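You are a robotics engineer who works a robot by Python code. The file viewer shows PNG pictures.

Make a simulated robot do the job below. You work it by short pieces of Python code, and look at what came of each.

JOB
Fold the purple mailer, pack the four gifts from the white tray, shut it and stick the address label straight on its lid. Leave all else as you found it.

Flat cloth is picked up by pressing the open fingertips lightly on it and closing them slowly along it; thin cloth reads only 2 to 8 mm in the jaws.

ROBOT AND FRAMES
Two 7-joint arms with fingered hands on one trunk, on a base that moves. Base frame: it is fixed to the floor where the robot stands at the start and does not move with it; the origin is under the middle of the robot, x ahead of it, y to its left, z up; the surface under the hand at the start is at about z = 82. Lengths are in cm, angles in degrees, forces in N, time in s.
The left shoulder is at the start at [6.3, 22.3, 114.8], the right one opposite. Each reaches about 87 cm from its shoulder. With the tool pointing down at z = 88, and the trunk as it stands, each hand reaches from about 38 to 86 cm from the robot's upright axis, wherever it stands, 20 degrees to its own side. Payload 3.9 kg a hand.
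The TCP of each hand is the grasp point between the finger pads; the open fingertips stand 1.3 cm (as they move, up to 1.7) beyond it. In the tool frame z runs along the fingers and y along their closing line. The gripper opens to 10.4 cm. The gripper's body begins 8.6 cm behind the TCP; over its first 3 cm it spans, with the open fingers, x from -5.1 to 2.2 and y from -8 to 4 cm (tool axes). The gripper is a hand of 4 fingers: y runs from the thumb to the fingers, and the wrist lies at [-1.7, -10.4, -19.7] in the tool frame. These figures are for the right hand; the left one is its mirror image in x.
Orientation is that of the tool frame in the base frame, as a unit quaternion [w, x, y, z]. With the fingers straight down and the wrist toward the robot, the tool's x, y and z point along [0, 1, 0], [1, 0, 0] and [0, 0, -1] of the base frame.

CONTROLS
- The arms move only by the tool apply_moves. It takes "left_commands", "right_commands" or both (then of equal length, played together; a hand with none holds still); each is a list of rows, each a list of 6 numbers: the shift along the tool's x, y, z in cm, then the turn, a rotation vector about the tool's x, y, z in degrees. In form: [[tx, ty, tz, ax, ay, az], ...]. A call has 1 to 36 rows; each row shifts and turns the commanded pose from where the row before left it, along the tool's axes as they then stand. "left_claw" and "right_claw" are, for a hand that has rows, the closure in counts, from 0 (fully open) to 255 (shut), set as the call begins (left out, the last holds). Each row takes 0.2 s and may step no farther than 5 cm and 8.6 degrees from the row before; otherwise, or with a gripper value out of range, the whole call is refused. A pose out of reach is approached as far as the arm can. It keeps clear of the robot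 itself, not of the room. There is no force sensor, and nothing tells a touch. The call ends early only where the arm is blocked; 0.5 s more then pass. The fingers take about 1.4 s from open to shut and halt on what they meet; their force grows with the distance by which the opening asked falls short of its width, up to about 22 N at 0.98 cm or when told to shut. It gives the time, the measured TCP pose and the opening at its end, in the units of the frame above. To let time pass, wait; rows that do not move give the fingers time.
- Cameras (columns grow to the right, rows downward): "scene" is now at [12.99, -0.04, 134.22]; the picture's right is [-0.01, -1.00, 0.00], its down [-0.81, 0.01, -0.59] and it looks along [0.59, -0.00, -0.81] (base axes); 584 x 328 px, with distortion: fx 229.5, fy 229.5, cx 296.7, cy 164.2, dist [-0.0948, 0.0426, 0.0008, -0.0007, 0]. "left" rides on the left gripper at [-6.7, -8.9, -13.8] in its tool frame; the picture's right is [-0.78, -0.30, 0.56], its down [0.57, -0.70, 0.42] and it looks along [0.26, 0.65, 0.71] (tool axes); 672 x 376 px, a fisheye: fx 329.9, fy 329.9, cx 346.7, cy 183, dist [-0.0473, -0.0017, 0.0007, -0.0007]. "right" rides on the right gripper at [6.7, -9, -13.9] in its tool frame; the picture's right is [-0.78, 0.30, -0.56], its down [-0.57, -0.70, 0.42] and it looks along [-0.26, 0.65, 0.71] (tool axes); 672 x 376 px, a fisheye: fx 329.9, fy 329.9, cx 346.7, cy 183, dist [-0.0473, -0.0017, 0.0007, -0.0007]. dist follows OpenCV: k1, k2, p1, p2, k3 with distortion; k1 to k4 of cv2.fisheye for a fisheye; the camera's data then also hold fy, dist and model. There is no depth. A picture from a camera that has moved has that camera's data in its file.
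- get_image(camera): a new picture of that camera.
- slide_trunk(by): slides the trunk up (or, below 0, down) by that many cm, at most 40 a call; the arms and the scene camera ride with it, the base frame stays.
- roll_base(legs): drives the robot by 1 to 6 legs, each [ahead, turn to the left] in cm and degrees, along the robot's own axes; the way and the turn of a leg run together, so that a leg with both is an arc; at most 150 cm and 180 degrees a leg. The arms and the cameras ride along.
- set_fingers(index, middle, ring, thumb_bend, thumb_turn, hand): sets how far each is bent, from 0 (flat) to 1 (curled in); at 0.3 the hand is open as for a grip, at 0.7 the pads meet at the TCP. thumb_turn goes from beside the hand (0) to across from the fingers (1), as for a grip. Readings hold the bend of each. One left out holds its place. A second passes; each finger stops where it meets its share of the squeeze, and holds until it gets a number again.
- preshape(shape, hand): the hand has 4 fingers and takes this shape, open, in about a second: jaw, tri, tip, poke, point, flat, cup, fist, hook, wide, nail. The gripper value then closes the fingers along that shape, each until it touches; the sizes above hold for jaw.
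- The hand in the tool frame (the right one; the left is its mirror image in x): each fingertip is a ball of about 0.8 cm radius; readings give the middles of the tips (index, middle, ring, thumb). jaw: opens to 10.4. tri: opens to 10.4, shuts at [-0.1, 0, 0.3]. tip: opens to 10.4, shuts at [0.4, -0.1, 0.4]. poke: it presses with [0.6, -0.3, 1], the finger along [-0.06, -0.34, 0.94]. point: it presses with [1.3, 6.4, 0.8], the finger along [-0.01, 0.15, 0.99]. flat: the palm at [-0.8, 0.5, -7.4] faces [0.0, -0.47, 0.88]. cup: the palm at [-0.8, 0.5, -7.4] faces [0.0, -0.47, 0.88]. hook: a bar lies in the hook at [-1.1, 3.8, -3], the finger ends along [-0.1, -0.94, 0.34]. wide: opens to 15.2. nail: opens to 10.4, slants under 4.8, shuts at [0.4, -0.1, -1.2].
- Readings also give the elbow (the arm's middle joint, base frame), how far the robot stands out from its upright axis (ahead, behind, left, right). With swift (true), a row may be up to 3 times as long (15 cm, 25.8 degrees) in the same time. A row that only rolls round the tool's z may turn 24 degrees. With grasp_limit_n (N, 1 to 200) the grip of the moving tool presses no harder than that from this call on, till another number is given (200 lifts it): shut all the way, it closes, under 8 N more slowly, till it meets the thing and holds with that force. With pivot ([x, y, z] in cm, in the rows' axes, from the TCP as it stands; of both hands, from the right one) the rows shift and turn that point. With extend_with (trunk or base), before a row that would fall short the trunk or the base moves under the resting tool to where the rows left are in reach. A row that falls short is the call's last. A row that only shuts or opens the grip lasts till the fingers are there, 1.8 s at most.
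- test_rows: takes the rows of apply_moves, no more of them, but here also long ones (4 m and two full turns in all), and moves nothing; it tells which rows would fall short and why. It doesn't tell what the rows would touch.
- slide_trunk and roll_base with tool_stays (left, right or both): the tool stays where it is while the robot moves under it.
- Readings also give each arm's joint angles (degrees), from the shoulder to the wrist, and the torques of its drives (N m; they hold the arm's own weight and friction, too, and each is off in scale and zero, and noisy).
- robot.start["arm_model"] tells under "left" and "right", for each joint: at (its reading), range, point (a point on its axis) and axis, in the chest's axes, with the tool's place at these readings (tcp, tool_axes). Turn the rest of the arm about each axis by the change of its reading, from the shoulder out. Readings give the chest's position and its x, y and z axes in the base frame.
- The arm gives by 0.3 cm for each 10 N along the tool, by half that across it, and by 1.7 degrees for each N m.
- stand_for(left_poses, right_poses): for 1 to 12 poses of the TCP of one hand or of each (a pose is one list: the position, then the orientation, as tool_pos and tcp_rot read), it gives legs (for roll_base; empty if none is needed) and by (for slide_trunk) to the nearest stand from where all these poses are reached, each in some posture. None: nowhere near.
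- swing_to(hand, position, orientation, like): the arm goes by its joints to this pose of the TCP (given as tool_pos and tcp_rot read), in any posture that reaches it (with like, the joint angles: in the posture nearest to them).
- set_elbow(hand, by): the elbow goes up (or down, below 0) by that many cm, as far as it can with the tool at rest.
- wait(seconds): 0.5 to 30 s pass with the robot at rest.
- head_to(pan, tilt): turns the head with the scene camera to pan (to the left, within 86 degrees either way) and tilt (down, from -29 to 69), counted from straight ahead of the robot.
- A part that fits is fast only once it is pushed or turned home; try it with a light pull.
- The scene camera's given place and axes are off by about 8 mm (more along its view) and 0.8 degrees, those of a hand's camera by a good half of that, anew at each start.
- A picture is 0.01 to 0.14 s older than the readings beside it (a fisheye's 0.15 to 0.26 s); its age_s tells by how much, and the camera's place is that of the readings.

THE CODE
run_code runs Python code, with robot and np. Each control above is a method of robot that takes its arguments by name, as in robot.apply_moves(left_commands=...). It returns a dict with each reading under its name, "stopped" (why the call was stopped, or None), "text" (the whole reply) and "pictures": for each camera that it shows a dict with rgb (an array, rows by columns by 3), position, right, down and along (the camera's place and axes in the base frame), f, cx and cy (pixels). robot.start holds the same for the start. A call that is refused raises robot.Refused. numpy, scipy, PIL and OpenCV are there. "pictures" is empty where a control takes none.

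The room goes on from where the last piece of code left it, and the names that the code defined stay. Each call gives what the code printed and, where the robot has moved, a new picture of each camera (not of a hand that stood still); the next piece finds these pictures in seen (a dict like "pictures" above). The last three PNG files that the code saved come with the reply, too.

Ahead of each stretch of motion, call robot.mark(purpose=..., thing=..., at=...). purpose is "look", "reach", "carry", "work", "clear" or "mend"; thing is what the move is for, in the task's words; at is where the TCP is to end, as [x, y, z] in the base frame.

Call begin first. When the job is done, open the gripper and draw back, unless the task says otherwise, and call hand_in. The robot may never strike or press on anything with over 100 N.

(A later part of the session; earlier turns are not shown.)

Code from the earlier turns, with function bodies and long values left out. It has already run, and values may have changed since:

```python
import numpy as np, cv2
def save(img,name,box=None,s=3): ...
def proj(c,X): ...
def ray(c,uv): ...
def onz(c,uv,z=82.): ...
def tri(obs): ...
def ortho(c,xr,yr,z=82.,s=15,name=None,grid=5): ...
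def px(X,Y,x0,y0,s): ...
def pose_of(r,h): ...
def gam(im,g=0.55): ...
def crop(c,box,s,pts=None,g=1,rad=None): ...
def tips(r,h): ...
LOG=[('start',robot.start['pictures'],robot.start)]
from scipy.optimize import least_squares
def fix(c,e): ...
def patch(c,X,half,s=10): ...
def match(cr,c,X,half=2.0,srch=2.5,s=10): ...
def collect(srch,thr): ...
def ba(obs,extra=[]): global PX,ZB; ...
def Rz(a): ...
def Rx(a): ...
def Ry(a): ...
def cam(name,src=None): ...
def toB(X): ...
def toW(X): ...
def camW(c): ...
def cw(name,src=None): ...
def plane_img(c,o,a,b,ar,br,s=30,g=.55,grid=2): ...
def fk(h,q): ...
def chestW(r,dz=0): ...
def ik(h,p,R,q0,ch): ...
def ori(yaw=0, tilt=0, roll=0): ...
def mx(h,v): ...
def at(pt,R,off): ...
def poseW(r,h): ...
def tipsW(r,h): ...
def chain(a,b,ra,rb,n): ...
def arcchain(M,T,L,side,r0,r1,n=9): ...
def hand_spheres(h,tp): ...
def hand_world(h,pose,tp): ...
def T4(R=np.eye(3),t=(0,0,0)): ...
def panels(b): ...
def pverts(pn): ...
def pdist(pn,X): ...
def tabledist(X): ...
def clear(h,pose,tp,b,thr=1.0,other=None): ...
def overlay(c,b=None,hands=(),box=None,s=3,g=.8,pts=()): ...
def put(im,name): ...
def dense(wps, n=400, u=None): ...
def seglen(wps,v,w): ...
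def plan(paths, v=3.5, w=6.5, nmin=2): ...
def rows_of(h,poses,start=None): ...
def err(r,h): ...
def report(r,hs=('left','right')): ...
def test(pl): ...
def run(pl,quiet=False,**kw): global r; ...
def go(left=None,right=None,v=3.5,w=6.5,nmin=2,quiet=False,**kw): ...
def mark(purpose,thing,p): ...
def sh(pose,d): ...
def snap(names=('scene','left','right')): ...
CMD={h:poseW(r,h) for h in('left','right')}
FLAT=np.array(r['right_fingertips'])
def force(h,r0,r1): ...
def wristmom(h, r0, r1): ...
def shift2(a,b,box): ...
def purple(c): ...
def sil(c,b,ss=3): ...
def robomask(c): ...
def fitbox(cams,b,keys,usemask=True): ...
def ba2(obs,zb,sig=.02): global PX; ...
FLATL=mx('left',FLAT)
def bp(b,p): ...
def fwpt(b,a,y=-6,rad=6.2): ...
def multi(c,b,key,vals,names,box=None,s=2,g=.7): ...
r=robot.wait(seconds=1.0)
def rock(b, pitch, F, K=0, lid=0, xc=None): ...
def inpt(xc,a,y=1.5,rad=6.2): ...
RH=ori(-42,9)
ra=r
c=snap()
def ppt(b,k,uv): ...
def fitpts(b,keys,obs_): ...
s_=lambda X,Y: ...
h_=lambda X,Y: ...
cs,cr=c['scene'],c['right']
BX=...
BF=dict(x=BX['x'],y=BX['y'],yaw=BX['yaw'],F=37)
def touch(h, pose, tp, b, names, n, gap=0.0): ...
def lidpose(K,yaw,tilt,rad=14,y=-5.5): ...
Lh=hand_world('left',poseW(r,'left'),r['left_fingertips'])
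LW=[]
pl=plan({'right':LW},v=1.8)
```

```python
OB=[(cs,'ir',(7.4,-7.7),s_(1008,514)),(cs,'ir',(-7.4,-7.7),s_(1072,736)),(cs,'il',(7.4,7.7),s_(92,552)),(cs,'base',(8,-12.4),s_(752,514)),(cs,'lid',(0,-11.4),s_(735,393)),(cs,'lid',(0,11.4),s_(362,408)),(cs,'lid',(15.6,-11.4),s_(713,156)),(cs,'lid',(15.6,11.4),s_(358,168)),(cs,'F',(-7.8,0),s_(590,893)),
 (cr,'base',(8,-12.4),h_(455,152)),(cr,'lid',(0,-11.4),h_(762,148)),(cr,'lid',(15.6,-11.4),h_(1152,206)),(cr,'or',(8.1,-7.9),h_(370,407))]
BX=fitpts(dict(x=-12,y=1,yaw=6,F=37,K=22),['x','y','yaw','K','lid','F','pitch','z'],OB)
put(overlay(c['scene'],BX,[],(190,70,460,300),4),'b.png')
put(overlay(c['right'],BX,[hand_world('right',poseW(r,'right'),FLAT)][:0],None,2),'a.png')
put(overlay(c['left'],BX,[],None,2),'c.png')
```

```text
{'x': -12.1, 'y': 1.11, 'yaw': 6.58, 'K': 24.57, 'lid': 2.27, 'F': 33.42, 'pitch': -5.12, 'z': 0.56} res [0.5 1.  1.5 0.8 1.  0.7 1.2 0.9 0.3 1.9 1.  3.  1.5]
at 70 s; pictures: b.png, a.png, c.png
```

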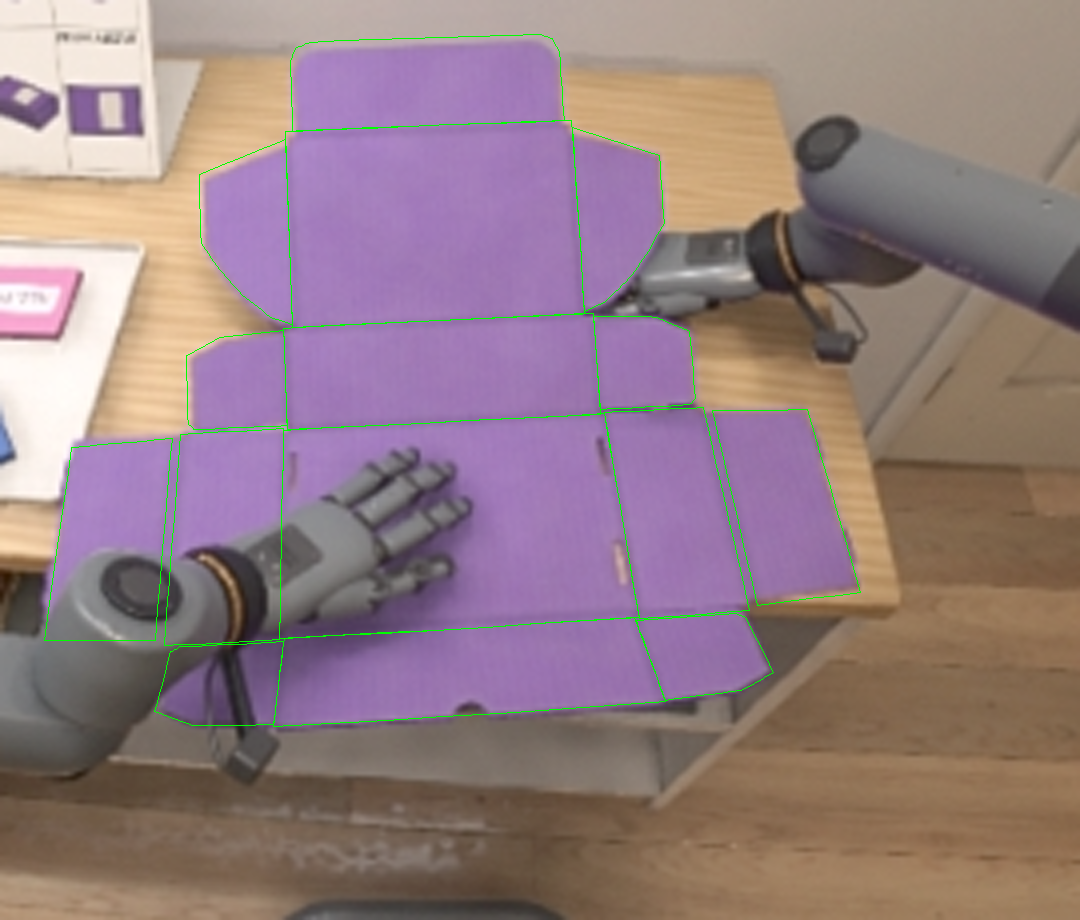

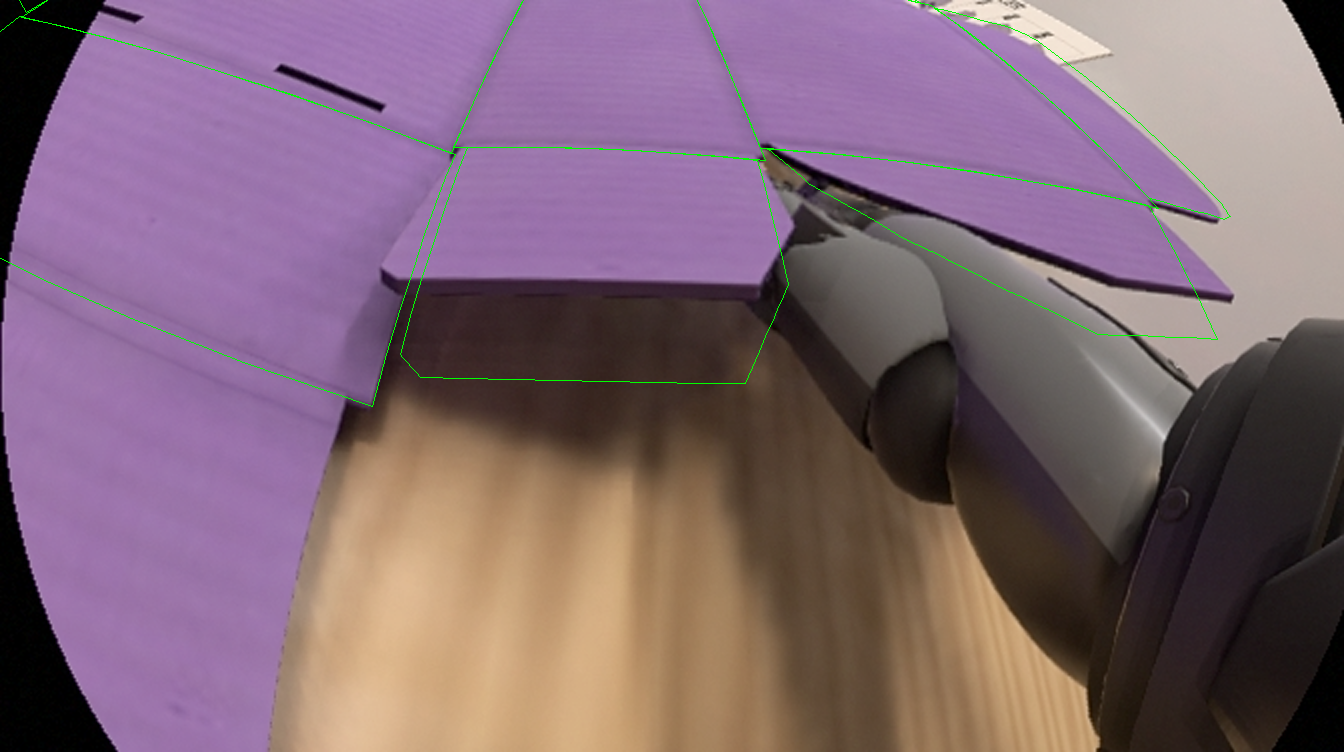

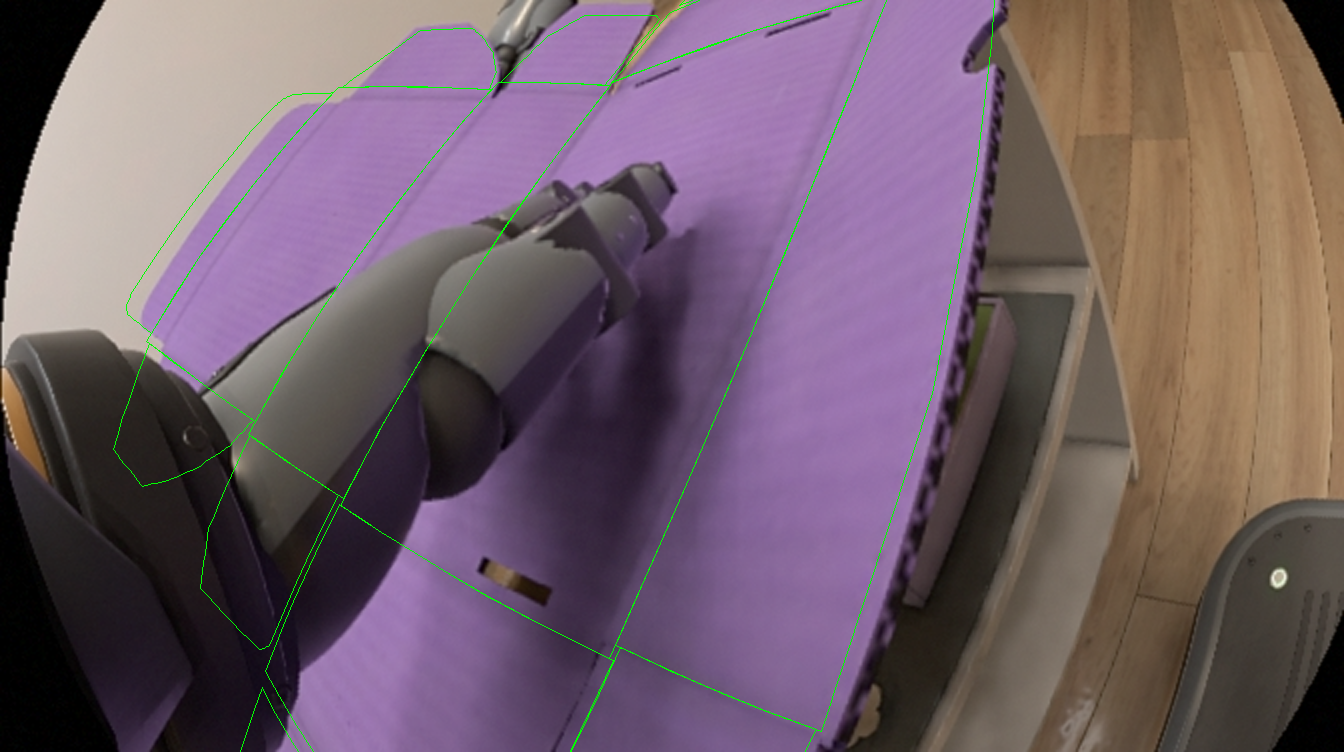

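```python
BF=dict(x=-12.0,y=1.1,yaw=6.5,F=35)
LW=[lidpose(K,yaw,tilt,rad,-6.5) for K,yaw,tilt,rad in[(40,83,18,12.5),(55,89,20,13),(72,94,18,13.5),(90,97,16,13.5),(110,97,14,13.5),(125,97,12,13.5),(138,97,10,13.5)]]
mark('work','purple mailer, back wall',LW[4][0])
go(right=LW[:5],v=1.6)
report(r,['left'])
c=snap();LOG.append(('K110',c,r))
put(overlay(c['scene'],dict(BF,K=110),[],(170,40,460,300),4),'b.png')
put(overlay(c['right'],dict(BF,K=110),[],None,2),'a.png')
put(overlay(c['left'],dict(BF,K=110),[],None,2),'c.png')
```

```text
right tcp [ -2.66 -12.85   9.28] err [0.16 0.32 0.27] [-0.1  0.2 -0.2] w 0.0 bend [0.0, 0.0, 0.0, 0.33, 0.01]
   tips [[-5.3, -4.44, 13.89], [-2.68, -3.01, 13.63], [0.14, -3.55, 13.91], [-7.32, -9.09, 15.13]]
   q [56.8, 72.8, -68.6, 99.9, 136.2, -53.7, -78.4] tq [14.83, 7.95, 11.13, 0.54, 0.51, -0.42, 0.12] elb [-27. -44.  39.]
left tcp [-16.89   7.64  -3.52] err [-0.06 -0.4   0.48] [-1.4 -2.   0. ] w 9.62 bend [0.0, 0.0, 0.0, 0.7, 0.0]
   tips [[-11.42, 0.39, 1.09], [-8.68, 1.76, 0.7], [-7.57, 4.41, 0.71], [-16.25, 1.42, 2.21]]
   q [40.5, 63.8, -99.7, 120.0, -29.1, -32.0, 90.9] tq [6.21, 6.88, 0.97, 1.67, 0.9, -0.04, 0.03] elb [-34.  47.  31.]
at 73 s; pictures: scene, right, left, b.png, a.png, c.png
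```

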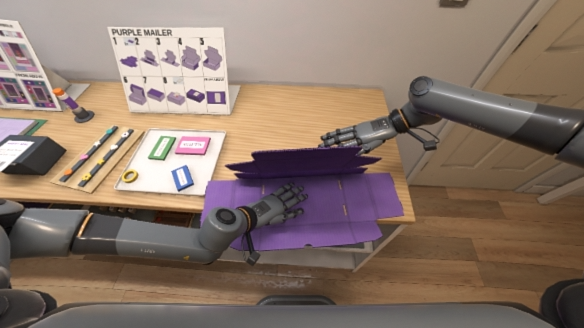

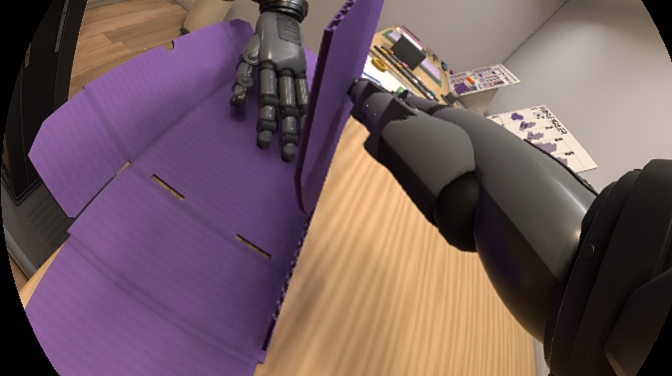

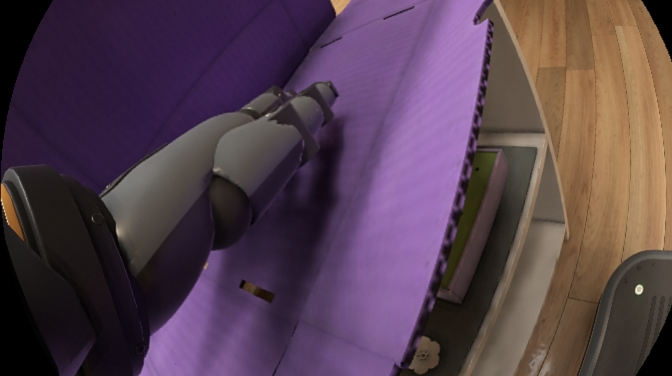

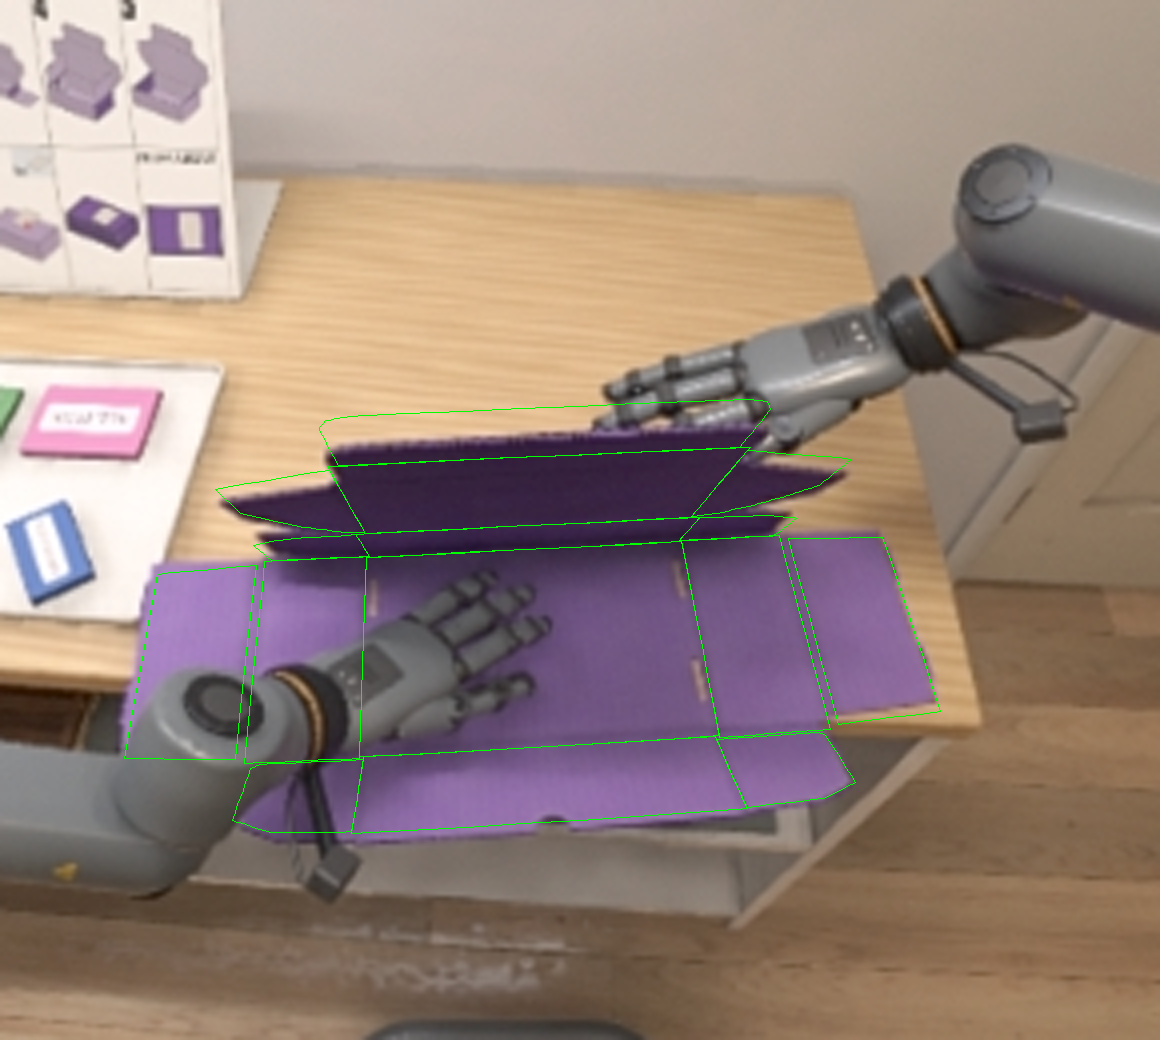

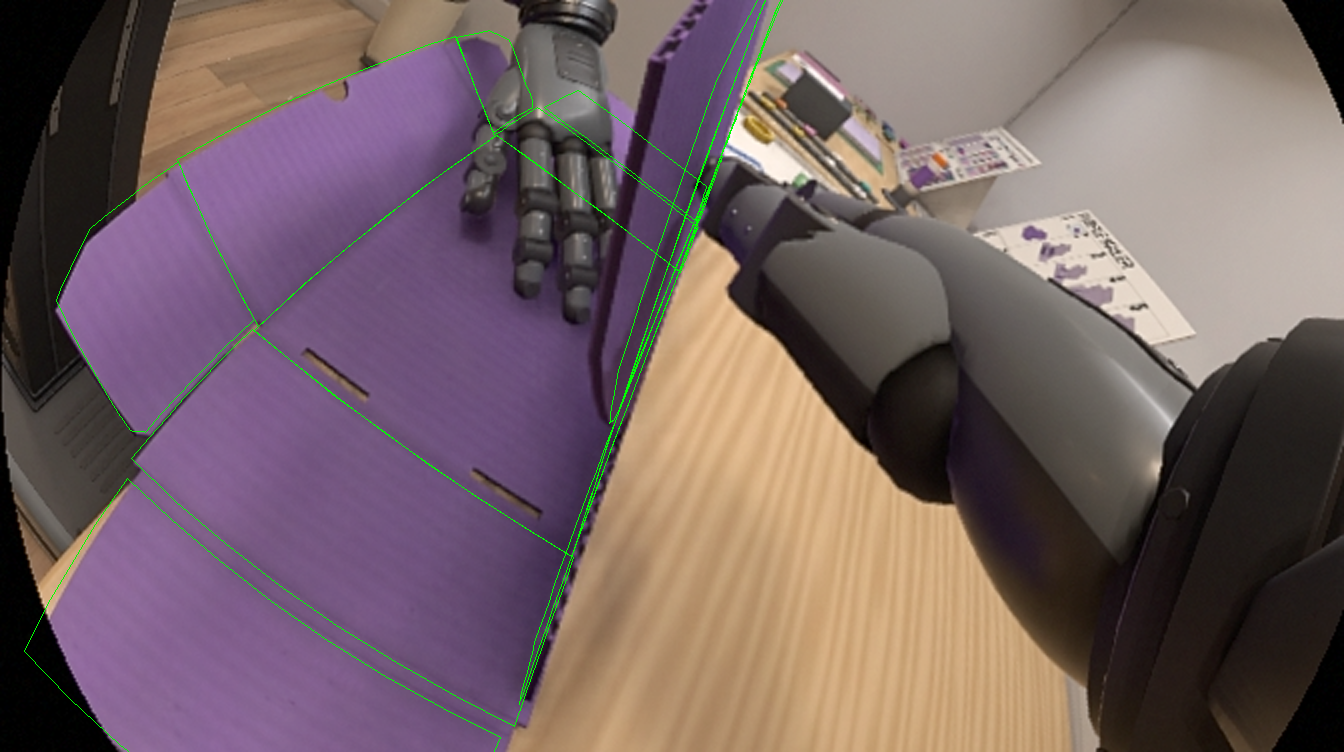

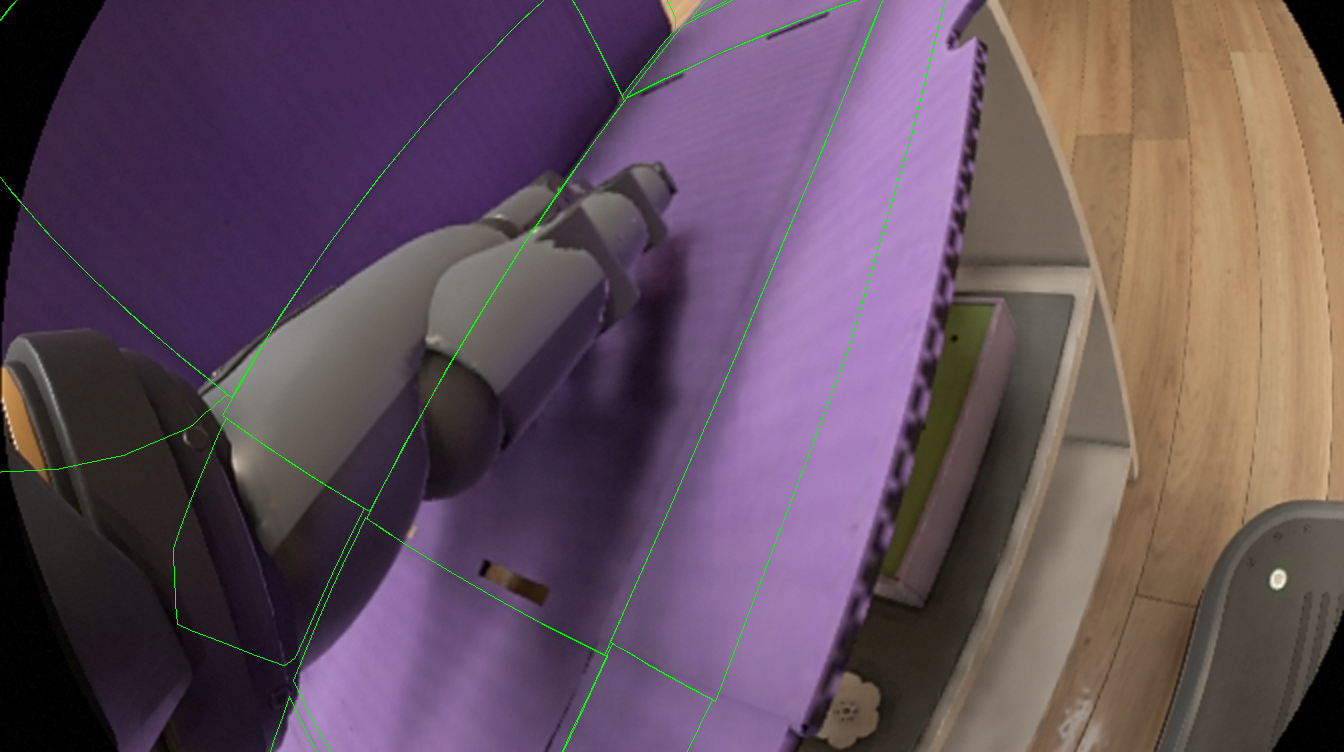

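```python
mark('work','purple mailer, back wall',LW[6][0])
go(right=LW[5:],v=1.3)
c1=snap();LOG.append(('K138',c1,r))
r=robot.wait(seconds=3);report(r,['right'])
go(right=[LW[5],LW[4],LW[3],LW[2]],v=2.2)
c=snap();LOG.append(('Krel',c,r))
put(overlay(c1['right'],dict(BF,K=138),[],None,2),'a.png')
put(multi(c['scene'],BF,'K',[72,80,88,96],['K','lid','tuck','eKr','eKl'],(170,40,460,300),4),'b.png')
put(multi(c['right'],BF,'K',[72,80,88,96],['K','lid','eKr']),'c.png')
```

```text
right tcp [ -9.93 -14.11   6.33] err [-0.15  0.15  0.37] [ 0.2 -0.  -0. ] w 0.0 bend [0.0, 0.0, 0.0, 0.71, 0.0]
   tips [[-12.66, -5.44, 10.37], [-10.04, -4.02, 10.05], [-7.22, -4.53, 10.4], [-14.52, -9.96, 11.97]]
   q [54.0, 82.5, -73.9, 116.4, 131.1, -43.8, -76.2] tq [11.2, 8.04, 10.13, 0.55, 0.33, -0.12, 0.01] elb [-31. -46.  41.]
right tcp [ -9.92 -14.1    6.31] err [-0.14  0.16  0.35] [ 0.1 -0.2 -0. ] w 0.0 bend [0.0, 0.0, 0.0, 0.72, 0.01]
   tips [[-12.66, -5.43, 10.33], [-10.04, -4.0, 10.01], [-7.22, -4.51, 10.37], [-14.05, -9.78, 11.86]]
   q [54.0, 82.5, -74.0, 116.5, 130.9, -43.8, -76.2] tq [12.25, 8.95, 9.75, 0.79, 0.19, 0.07, 0.12] elb [-31. -46.  41.]
right tcp [  6.39 -11.78   6.98] err [-0.06  0.06  0.4 ] [-0.3  0.  -0.2] w 0.0 bend [0.0, 0.0, 0.0, 0.33, 0.0]
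   tips [[4.2, -3.57, 12.15], [6.89, -2.26, 11.98], [9.68, -2.96, 12.21], [2.07, -8.1, 13.15]]
   q [59.7, 55.1, -66.8, 70.3, 138.8, -62.2, -85.8] tq [18.67, 8.3, 10.83, 0.55, 0.54, -0.16, 0.14] elb [-22. -38.  36.]
at 81 s; pictures: scene, right, a.png, b.png, c.png
```

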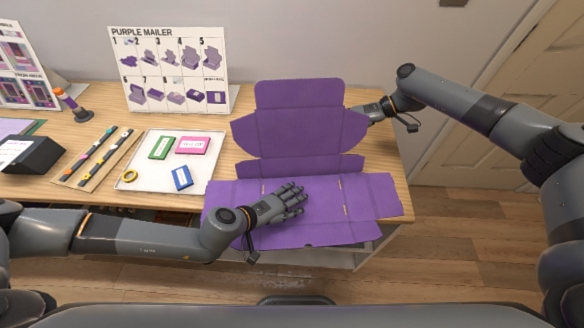

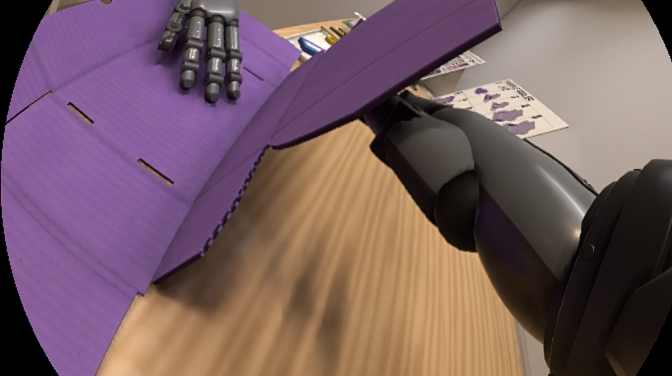

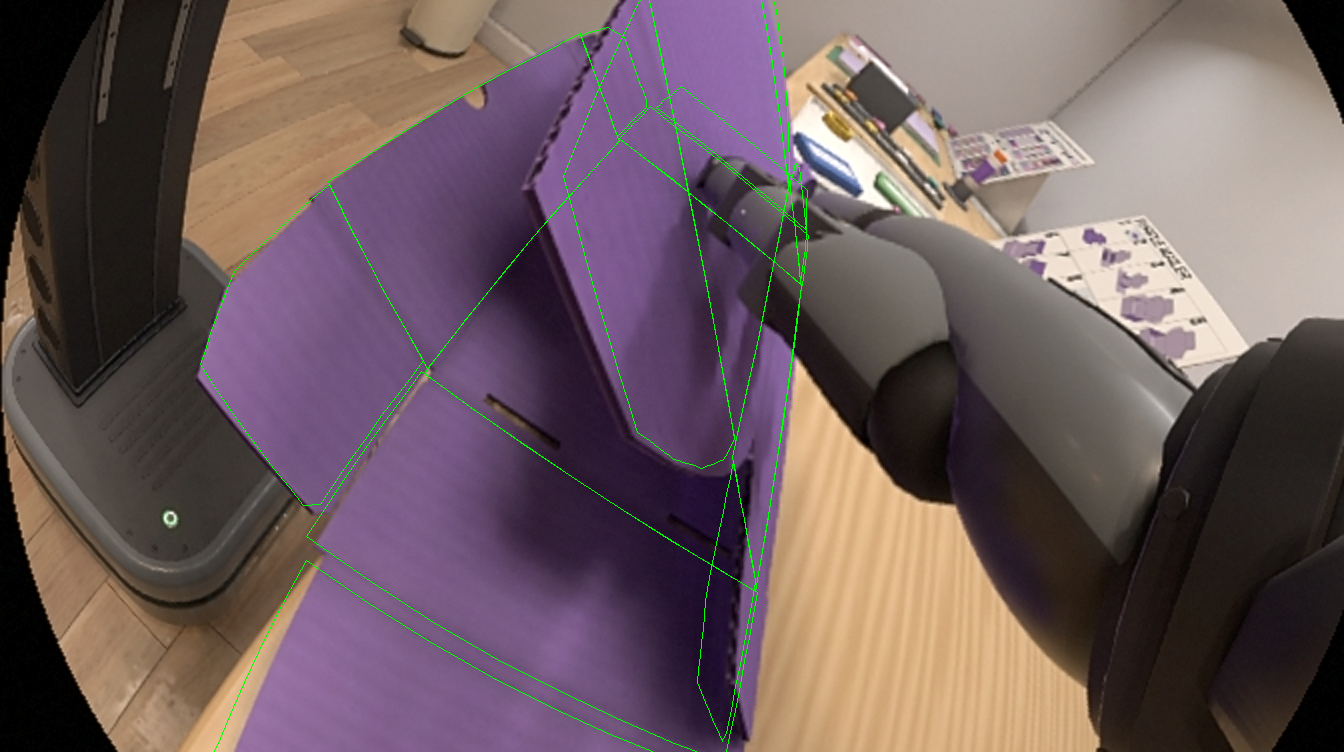

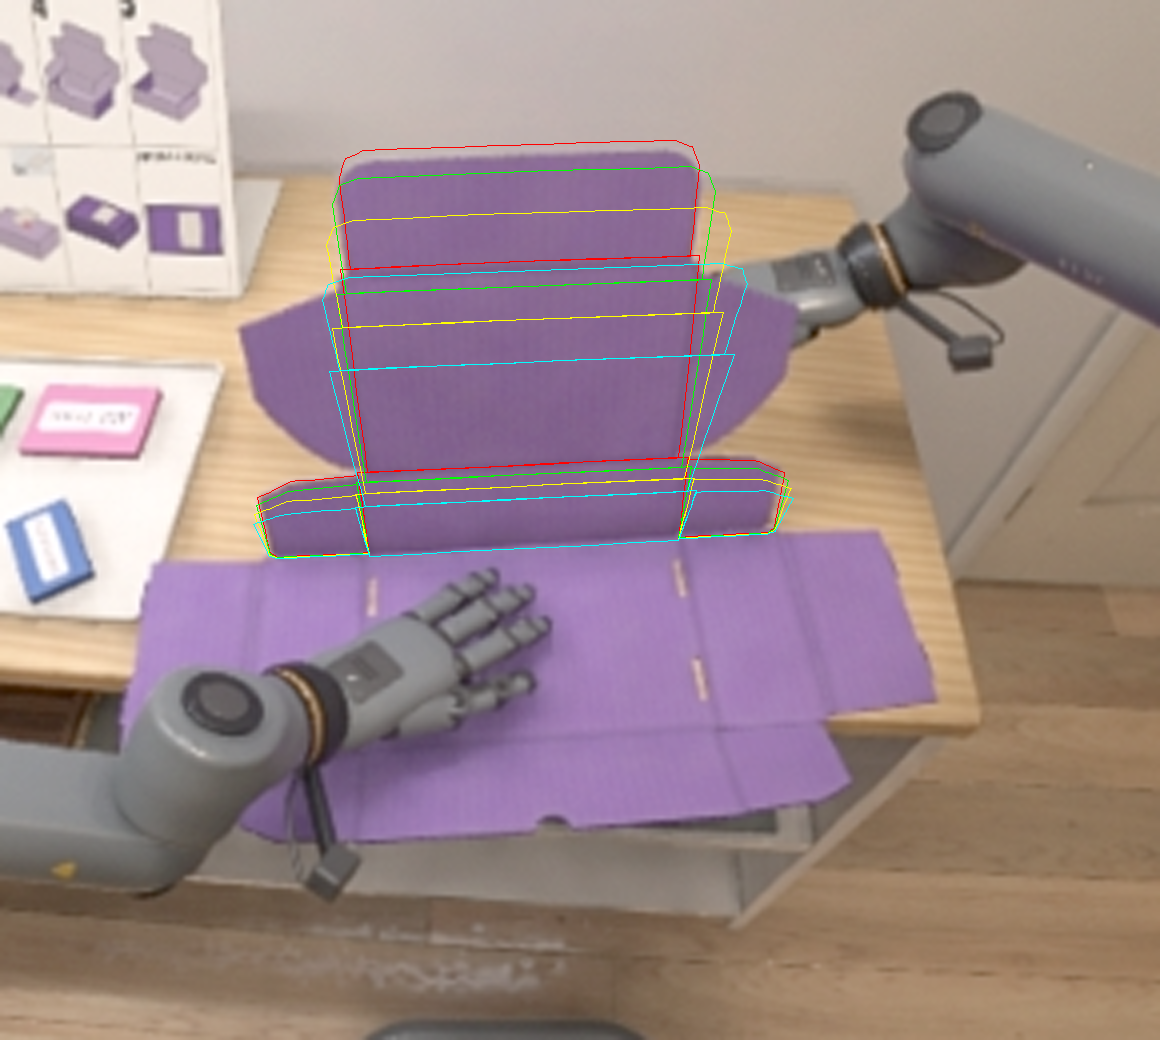

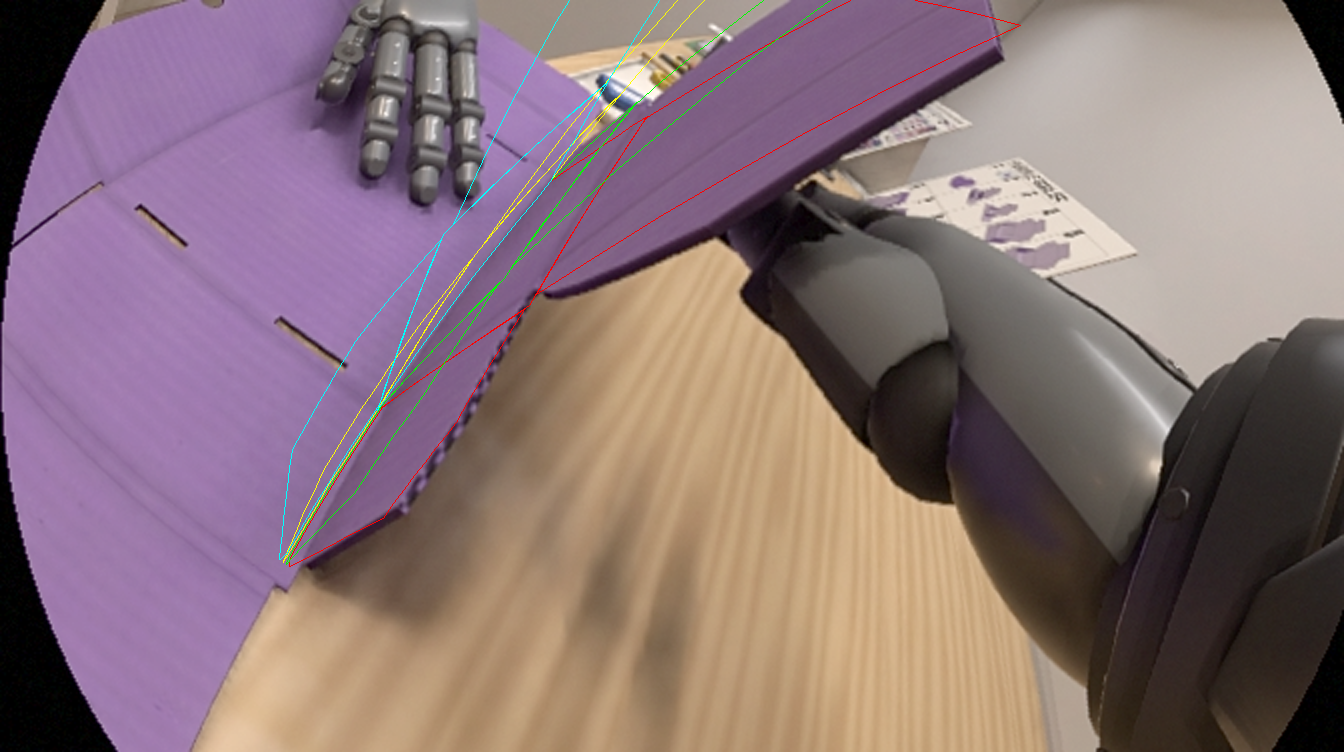

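```python
mark('clear','purple mailer, lid',sh(CMD['right'],[3,-3,-1.2])[0])
go(right=[sh(CMD['right'],[3,-3,-1.2])],v=1.5)
c=snap();LOG.append(('Krel2',c,r))
put(multi(c['scene'],BF,'K',[56,64,72,80],['K','lid','tuck','eKr','eKl'],(170,40,460,300),4),'b.png')
put(multi(c['right'],BF,'K',[56,64,72,80],['K','lid','eKr']),'c.png')
c1=LOG[-3][1]
put(multi(c1['right'],BF,'K',[122,128,134,140],['K','eKr']),'a.png')
```

```text
right tcp [  9.35 -14.96   5.54] err [-0.11 -0.13  0.16] [-0.4  0.  -0.2] w 0.0 bend [0.0, 0.0, 0.0, 0.33, 0.0]
   tips [[7.15, -6.75, 10.7], [9.84, -5.44, 10.52], [12.63, -6.14, 10.75], [5.02, -11.27, 11.71]]
   q [60.3, 47.4, -63.6, 52.2, 137.2, -71.5, -92.4] tq [20.31, 8.79, 9.44, 0.99, 0.58, -0.28, 0.12] elb [-20. -34.  34.]
at 83 s; pictures: scene, right, b.png, c.png, a.png
```

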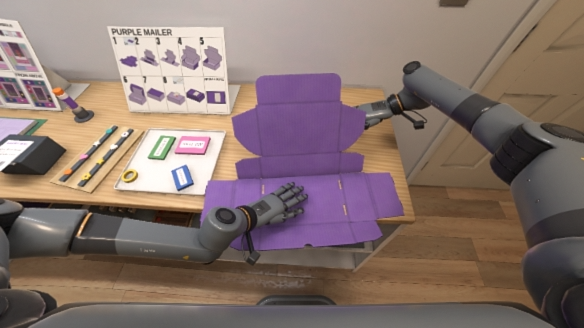

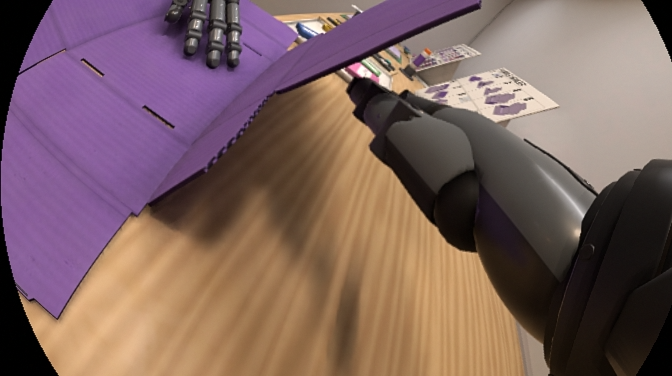

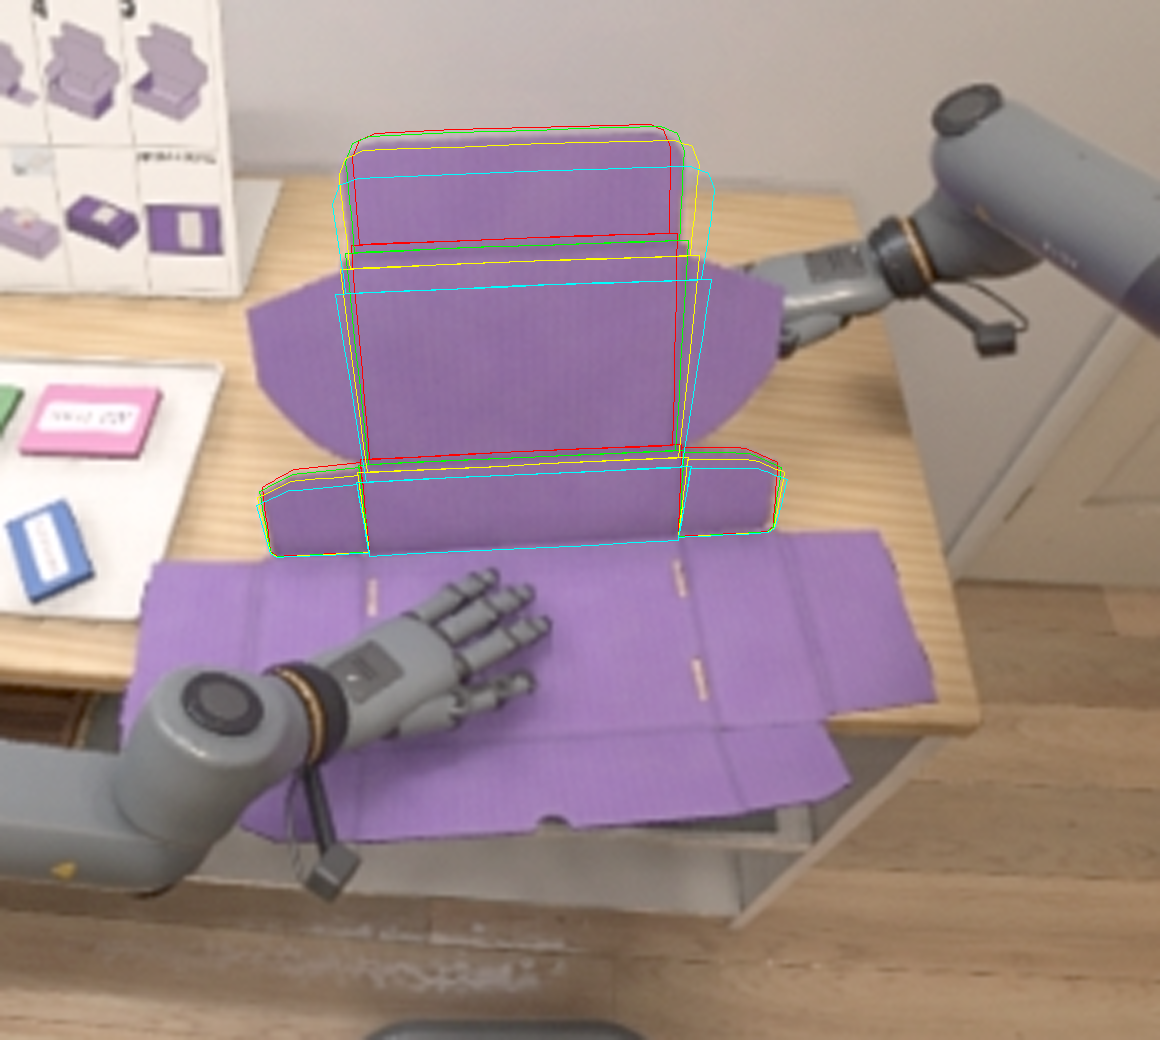

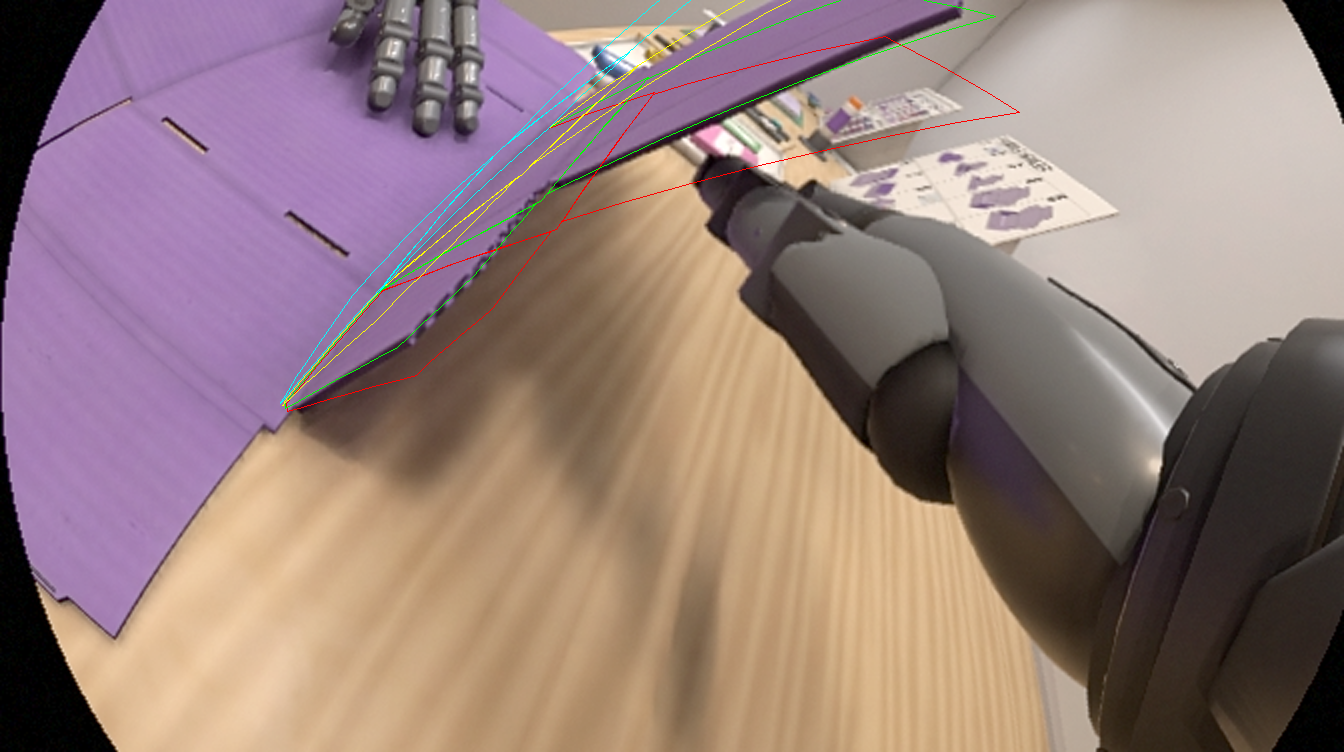

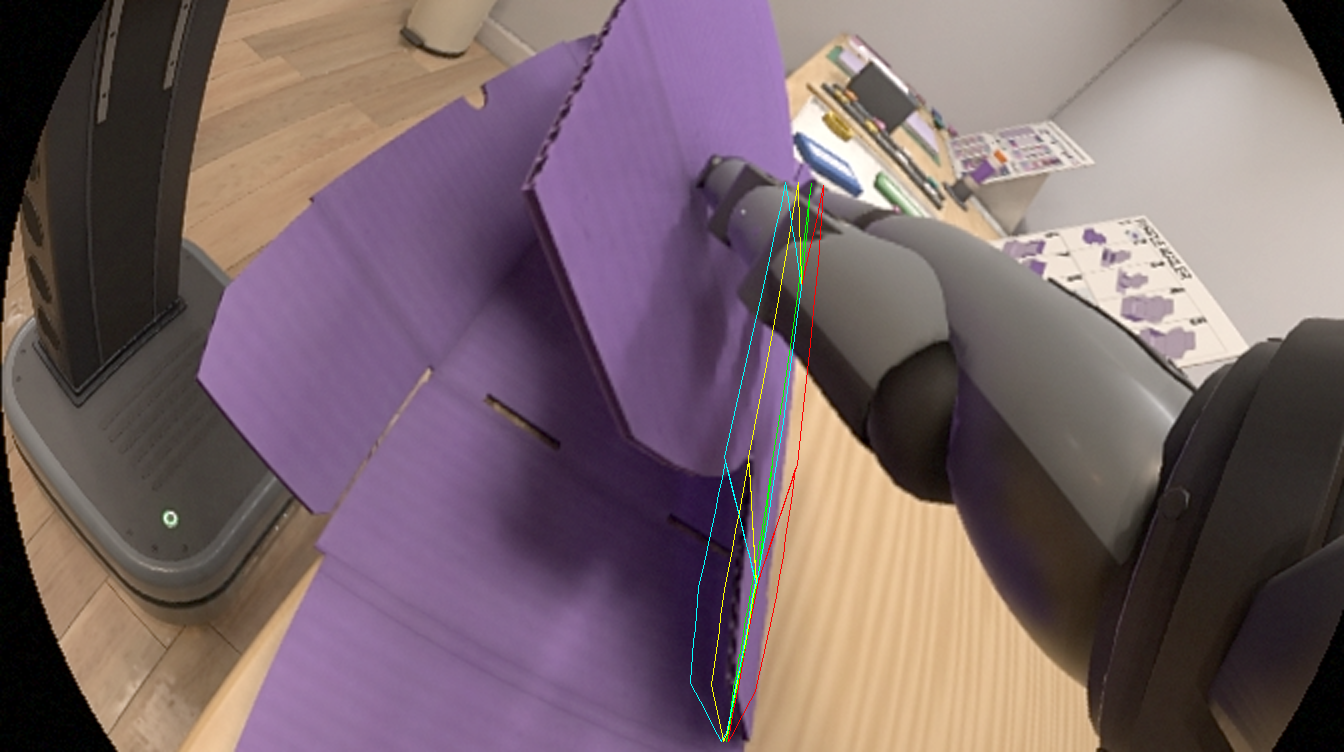

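```python
BF.update(K=64,F=32)
BN=dict(x=-5.5,y=1.5,yaw=2.5,F=32,K=64)
def kpose(b,K,phi,yaw=88,tilt=10,rad=5.8,y=-3,gap=0):
    b=dict(b,K=K);M=panels(b)['K'][0];n=-M[:3,2]
    R=Rz(b['yaw'])@Ry(phi)@ori(yaw,tilt)
    return touch('right',at(ppt(b,'K',(rad,y)),R,FLAT[1]),FLAT,b,['lid','dr','K','eKr'],n,gap+.05)
q=r['right_joint angles'];ch=chestW(r)
for K,phi,rad in[(64,45,6.5),(90,48,6.2),(115,48,5.8),(140,38,5.6),(158,20,5.6),(172,8,5.6)]:
    p_=kpose(BN,K,phi,rad=rad);q,e,pts=ik('right',*p_,q,ch)
    print(K,np.round(p_[0]+p_[1]@FLAT[1],1),clear('right',p_,FLAT,dict(BN,K=K),.8),np.round(q),round(e,2),np.round(pts[5]))
```

```text
64 [10.1 -0.8  3.7] ['lid-thumbtip 0.1', 'dr-thumb 0.7'] [  62.   19.  -24.   21.   91. -102.  -61.] 5.63 [ 15. -24.  17.]
90 [ 5.3 -1.   6.3] ['K-indextip 0.7', 'lid-thumbtip 0.0', 'dr-thumb 0.4'] [  61.   19.  -22.   21.   91. -108.  -58.] 1.79 [ 15. -24.  17.]
115 [ 1.1 -1.2  5.8] ['K-middletip 0.2', 'lid-indextip 0.0'] [  69.   15.  -91.    2.  157. -108.  -69.] 0.44 [ 13. -24.  15.]
140 [-1.1 -1.3  4.4] ['K-middletip 0.1', 'lid-indextip 0.6'] [  68.   14. -100.    2.  164. -103.  -78.] 3.48 [ 12. -24.  13.]
158 [-2.2 -1.4  3. ] ['K-middletip 0.0', 'lid-indextip 0.6'] [  66.   14. -100.    2.  164.  -95.  -92.] 7.29 [ 11. -25.  12.]
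172 [-2.8 -1.4  1.8] ['K-middletip 0.1', 'lid-indextip 0.7'] [  64.   15.  -98.    2.  164.  -89. -102.] 9.47 [ 10. -26.  10.]
at 83 s; pictures: none, as the robot has not moved
```

```python
BN=dict(x=-7,y=1.5,yaw=3.5,F=32,K=64)
def ikb(h,p_,q0,ch):
    best=None
    for s in(q0,[50,60,-60,80,130,-55,-80] if h=='right' else [30,40,-45,100,65,-65,-35],[30,40,-20,80,80,-70,-60]):
        x=ik(h,*p_,s,ch)
        if best is None or x[1]<best[1]-.01:best=x
        if best[1]<.02:break
    return best
def kpose(b,K,phi,yaw=88,tilt=10,rad=5.8,y=-3,gap=0):
    b=dict(b,K=K);M=panels(b)['K'][0];n=-M[:3,2]
    R=Rz(b['yaw'])@Ry(phi)@ori(yaw,tilt)
    return touch('right',at(ppt(b,'K',(rad,y)),R,FLAT[1]),FLAT,b,['lid','dr','K','eKr'],n,gap+.05)
KS=[(64,0,82,9,-5.5),(90,10,85,9,-5),(112,28,85,7,-4),(135,38,85,5.8,-3),(156,22,85,5.6,-3),(172,6,85,5.6,-3)]
q=r['right_joint angles']
for K,phi,yaw,rad,y in KS:
    p_=kpose(BN,K,phi,yaw,rad=rad,y=y);q,e,pts=ikb('right',p_,q,ch)
    print(K,np.round(p_[0]+p_[1]@FLAT[1],1),clear('right',p_,FLAT,dict(BN,K=K),.8),np.round(q),round(e,2),np.round(pts[5]))
```

```text
64 [10.6 -2.9  5.6] ['K-thumb -0.3', 'lid-thumb -0.9', 'eKr-thumb -0.0', 'dr-palm -1.0'] [ 52.  49. -57.  69. 117. -58. -73.] 0.0 [  9. -26.  20.]
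90 [ 7.2 -2.6  9.1] ['lid-thumbtip 0.0', 'dr-thumb 0.3'] [ 50.  50. -50.  73. 115. -71. -63.] 0.0 [ 10. -26.  23.]
112 [ 1.1 -2.   7.6] ['lid-thumbtip 0.1', 'dr-thumb 0.2'] [ 46.  49. -48.  76. 118. -80. -51.] 0.0 [  8. -25.  21.]
135 [-2.3 -1.2  4.8] ['K-middletip 0.1', 'lid-indextip 0.4'] [ 44.  46. -49.  74. 119. -84. -47.] 0.0 [  7. -24.  17.]
156 [-3.6 -1.3  3.2] ['K-middletip 0.1', 'lid-indextip 0.6'] [ 34.  52. -45.  90. 109. -71. -52.] 0.0 [  2. -25.  17.]
172 [-4.2 -1.3  1.8] ['K-middletip 0.1', 'lid-indextip 0.6'] [ 25.  55. -42. 101. 100. -58. -58.] 0.0 [ -3. -25.  16.]
at 83 s; pictures: none, as the robot has not moved
```

```python
def touch(h,pose,tp,b,names,n,gap=0.,start=11):
    pn=panels(b);n=np.asarray(n,float);p=sh(pose,n*start)
    for i in range(40):
        o,_=hand_world(h,p,tp);d=min((pdist(pn[k],o[:,:3])-o[:,3]).min() for k in names)-gap
        if d<.02:break
        p=sh(p,-n*d)
    return p
w0=kpose(BN,64,0,90,tilt=14,rad=12,y=-6,gap=1.3);print(np.round(w0[0]+w0[1]@FLAT[1],1),clear('right',w0,FLAT,BN,2))
lw=[at([-8.4,2.0,1.5],RH,FLATL[1]),at([-5.3,2.0,1.5],RH,FLATL[1]),at([-.4,2.0,1.5],RH,FLATL[1])]
mid=(CMD['right'][0]*.6+w0[0]*.4,CMD['right'][1])
pl=plan({'left':lw,'right':[mid,sh(w0,[-.8,0,0]),w0]},v=[1.5,1.5,1.1]);t=test(pl)
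if 'every row' in t['text']:
    mark('work','purple mailer',lw[-1][0]);run(pl)
    mark('reach','purple mailer, base',at([-5.2,2,-.6],RH,FLATL[1])[0])
    go(left=[at([-4.6,2,1.9],RH,FLATL[1]),at([-5.2,2,1.2],RH,FLATL[1]),at([-5.2,2,-.6],RH,FLATL[1])],v=[2,1.2,1])
    c=snap();LOG.append(('pushed',c,r))
    BX=fitbox([c['scene'],c['right']],BN,['x','y','yaw','K','F']);print(BX)
    put(overlay(c['scene'],BX,[],(170,40,460,300),4),'b.png')
```

```text
[13.5 -3.3  7.5] ['lid-thumbtip 1.3', 'dr-thumbtip 1.4']
10 rows: every row is in reach
left fingertips at the last pose, as now bent (base frame): [[48.8, -36.8, 84.2], [51.8, -36.0, 83.8], [53.4, -33.5, 84.2], [44.4, -34.9, 85.8]]
right fingertips at the last pose, as now bent (base frame): [[61.7, -44.0, 90.4], [64.6, -43.3, 90.1], [67.3, -44.5, 90.3], [58.8, -48.1, 91.7]]
left tcp [-8.64  7.54 -1.67] err [-0.11 -0.31  0.03] [-0.2 -0.1  0. ] w 9.58 bend [0.0, 0.0, 0.0, 0.7, 0.0]
   tips [[-3.02, 0.31, 2.22], [-0.45, 1.56, 1.94], [0.77, 4.3, 2.23], [-7.81, 1.21, 3.9]]
   q [53.8, 60.3, -101.0, 113.7, -10.4, -26.7, 85.2] tq [12.79, 6.55, 7.66, 2.89, -0.78, 0.02, 0.08] elb [-30.  45.  33.]
right tcp [ 12.97 -13.06   3.76] err [ 0.02 -0.12  0.28] [0.  0.1 0. ] w 0.0 bend [0.0, 0.0, 0.0, 0.33, 0.0]
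   tips [[10.8, -4.53, 8.39], [13.49, -3.25, 8.13], [16.28, -3.95, 8.42], [8.64, -8.97, 9.67]]
   q [67.6, 28.6, -61.0, 22.0, 129.4, -78.6, -98.4] tq [21.49, 8.46, 4.89, 1.83, 0.51, -0.31, 0.15] elb [-17. -25.  34.]
left tcp [-13.37   7.59  -3.4 ] err [-0.04 -0.25  0.4 ] [-1.1 -1.6  0.2] w 0.02 bend [0.0, 0.0, 0.0, 0.7, 0.0]
   tips [[-7.86, 0.33, 0.96], [-5.09, 1.67, 0.78], [-4.05, 4.45, 0.8], [-12.66, 1.35, 2.29]]
   q [44.5, 61.9, -99.1, 116.8, -22.6, -29.9, 88.9] tq [8.45, 6.61, 3.94, 1.84, 0.21, 0.17, 0.09] elb [-33.  46.  31.]
{'x': -7.01, 'y': 2.36, 'yaw': -5.22, 'F': 21.13, 'K': 61.21}
at 87 s; pictures: scene, right, left, b.png
```

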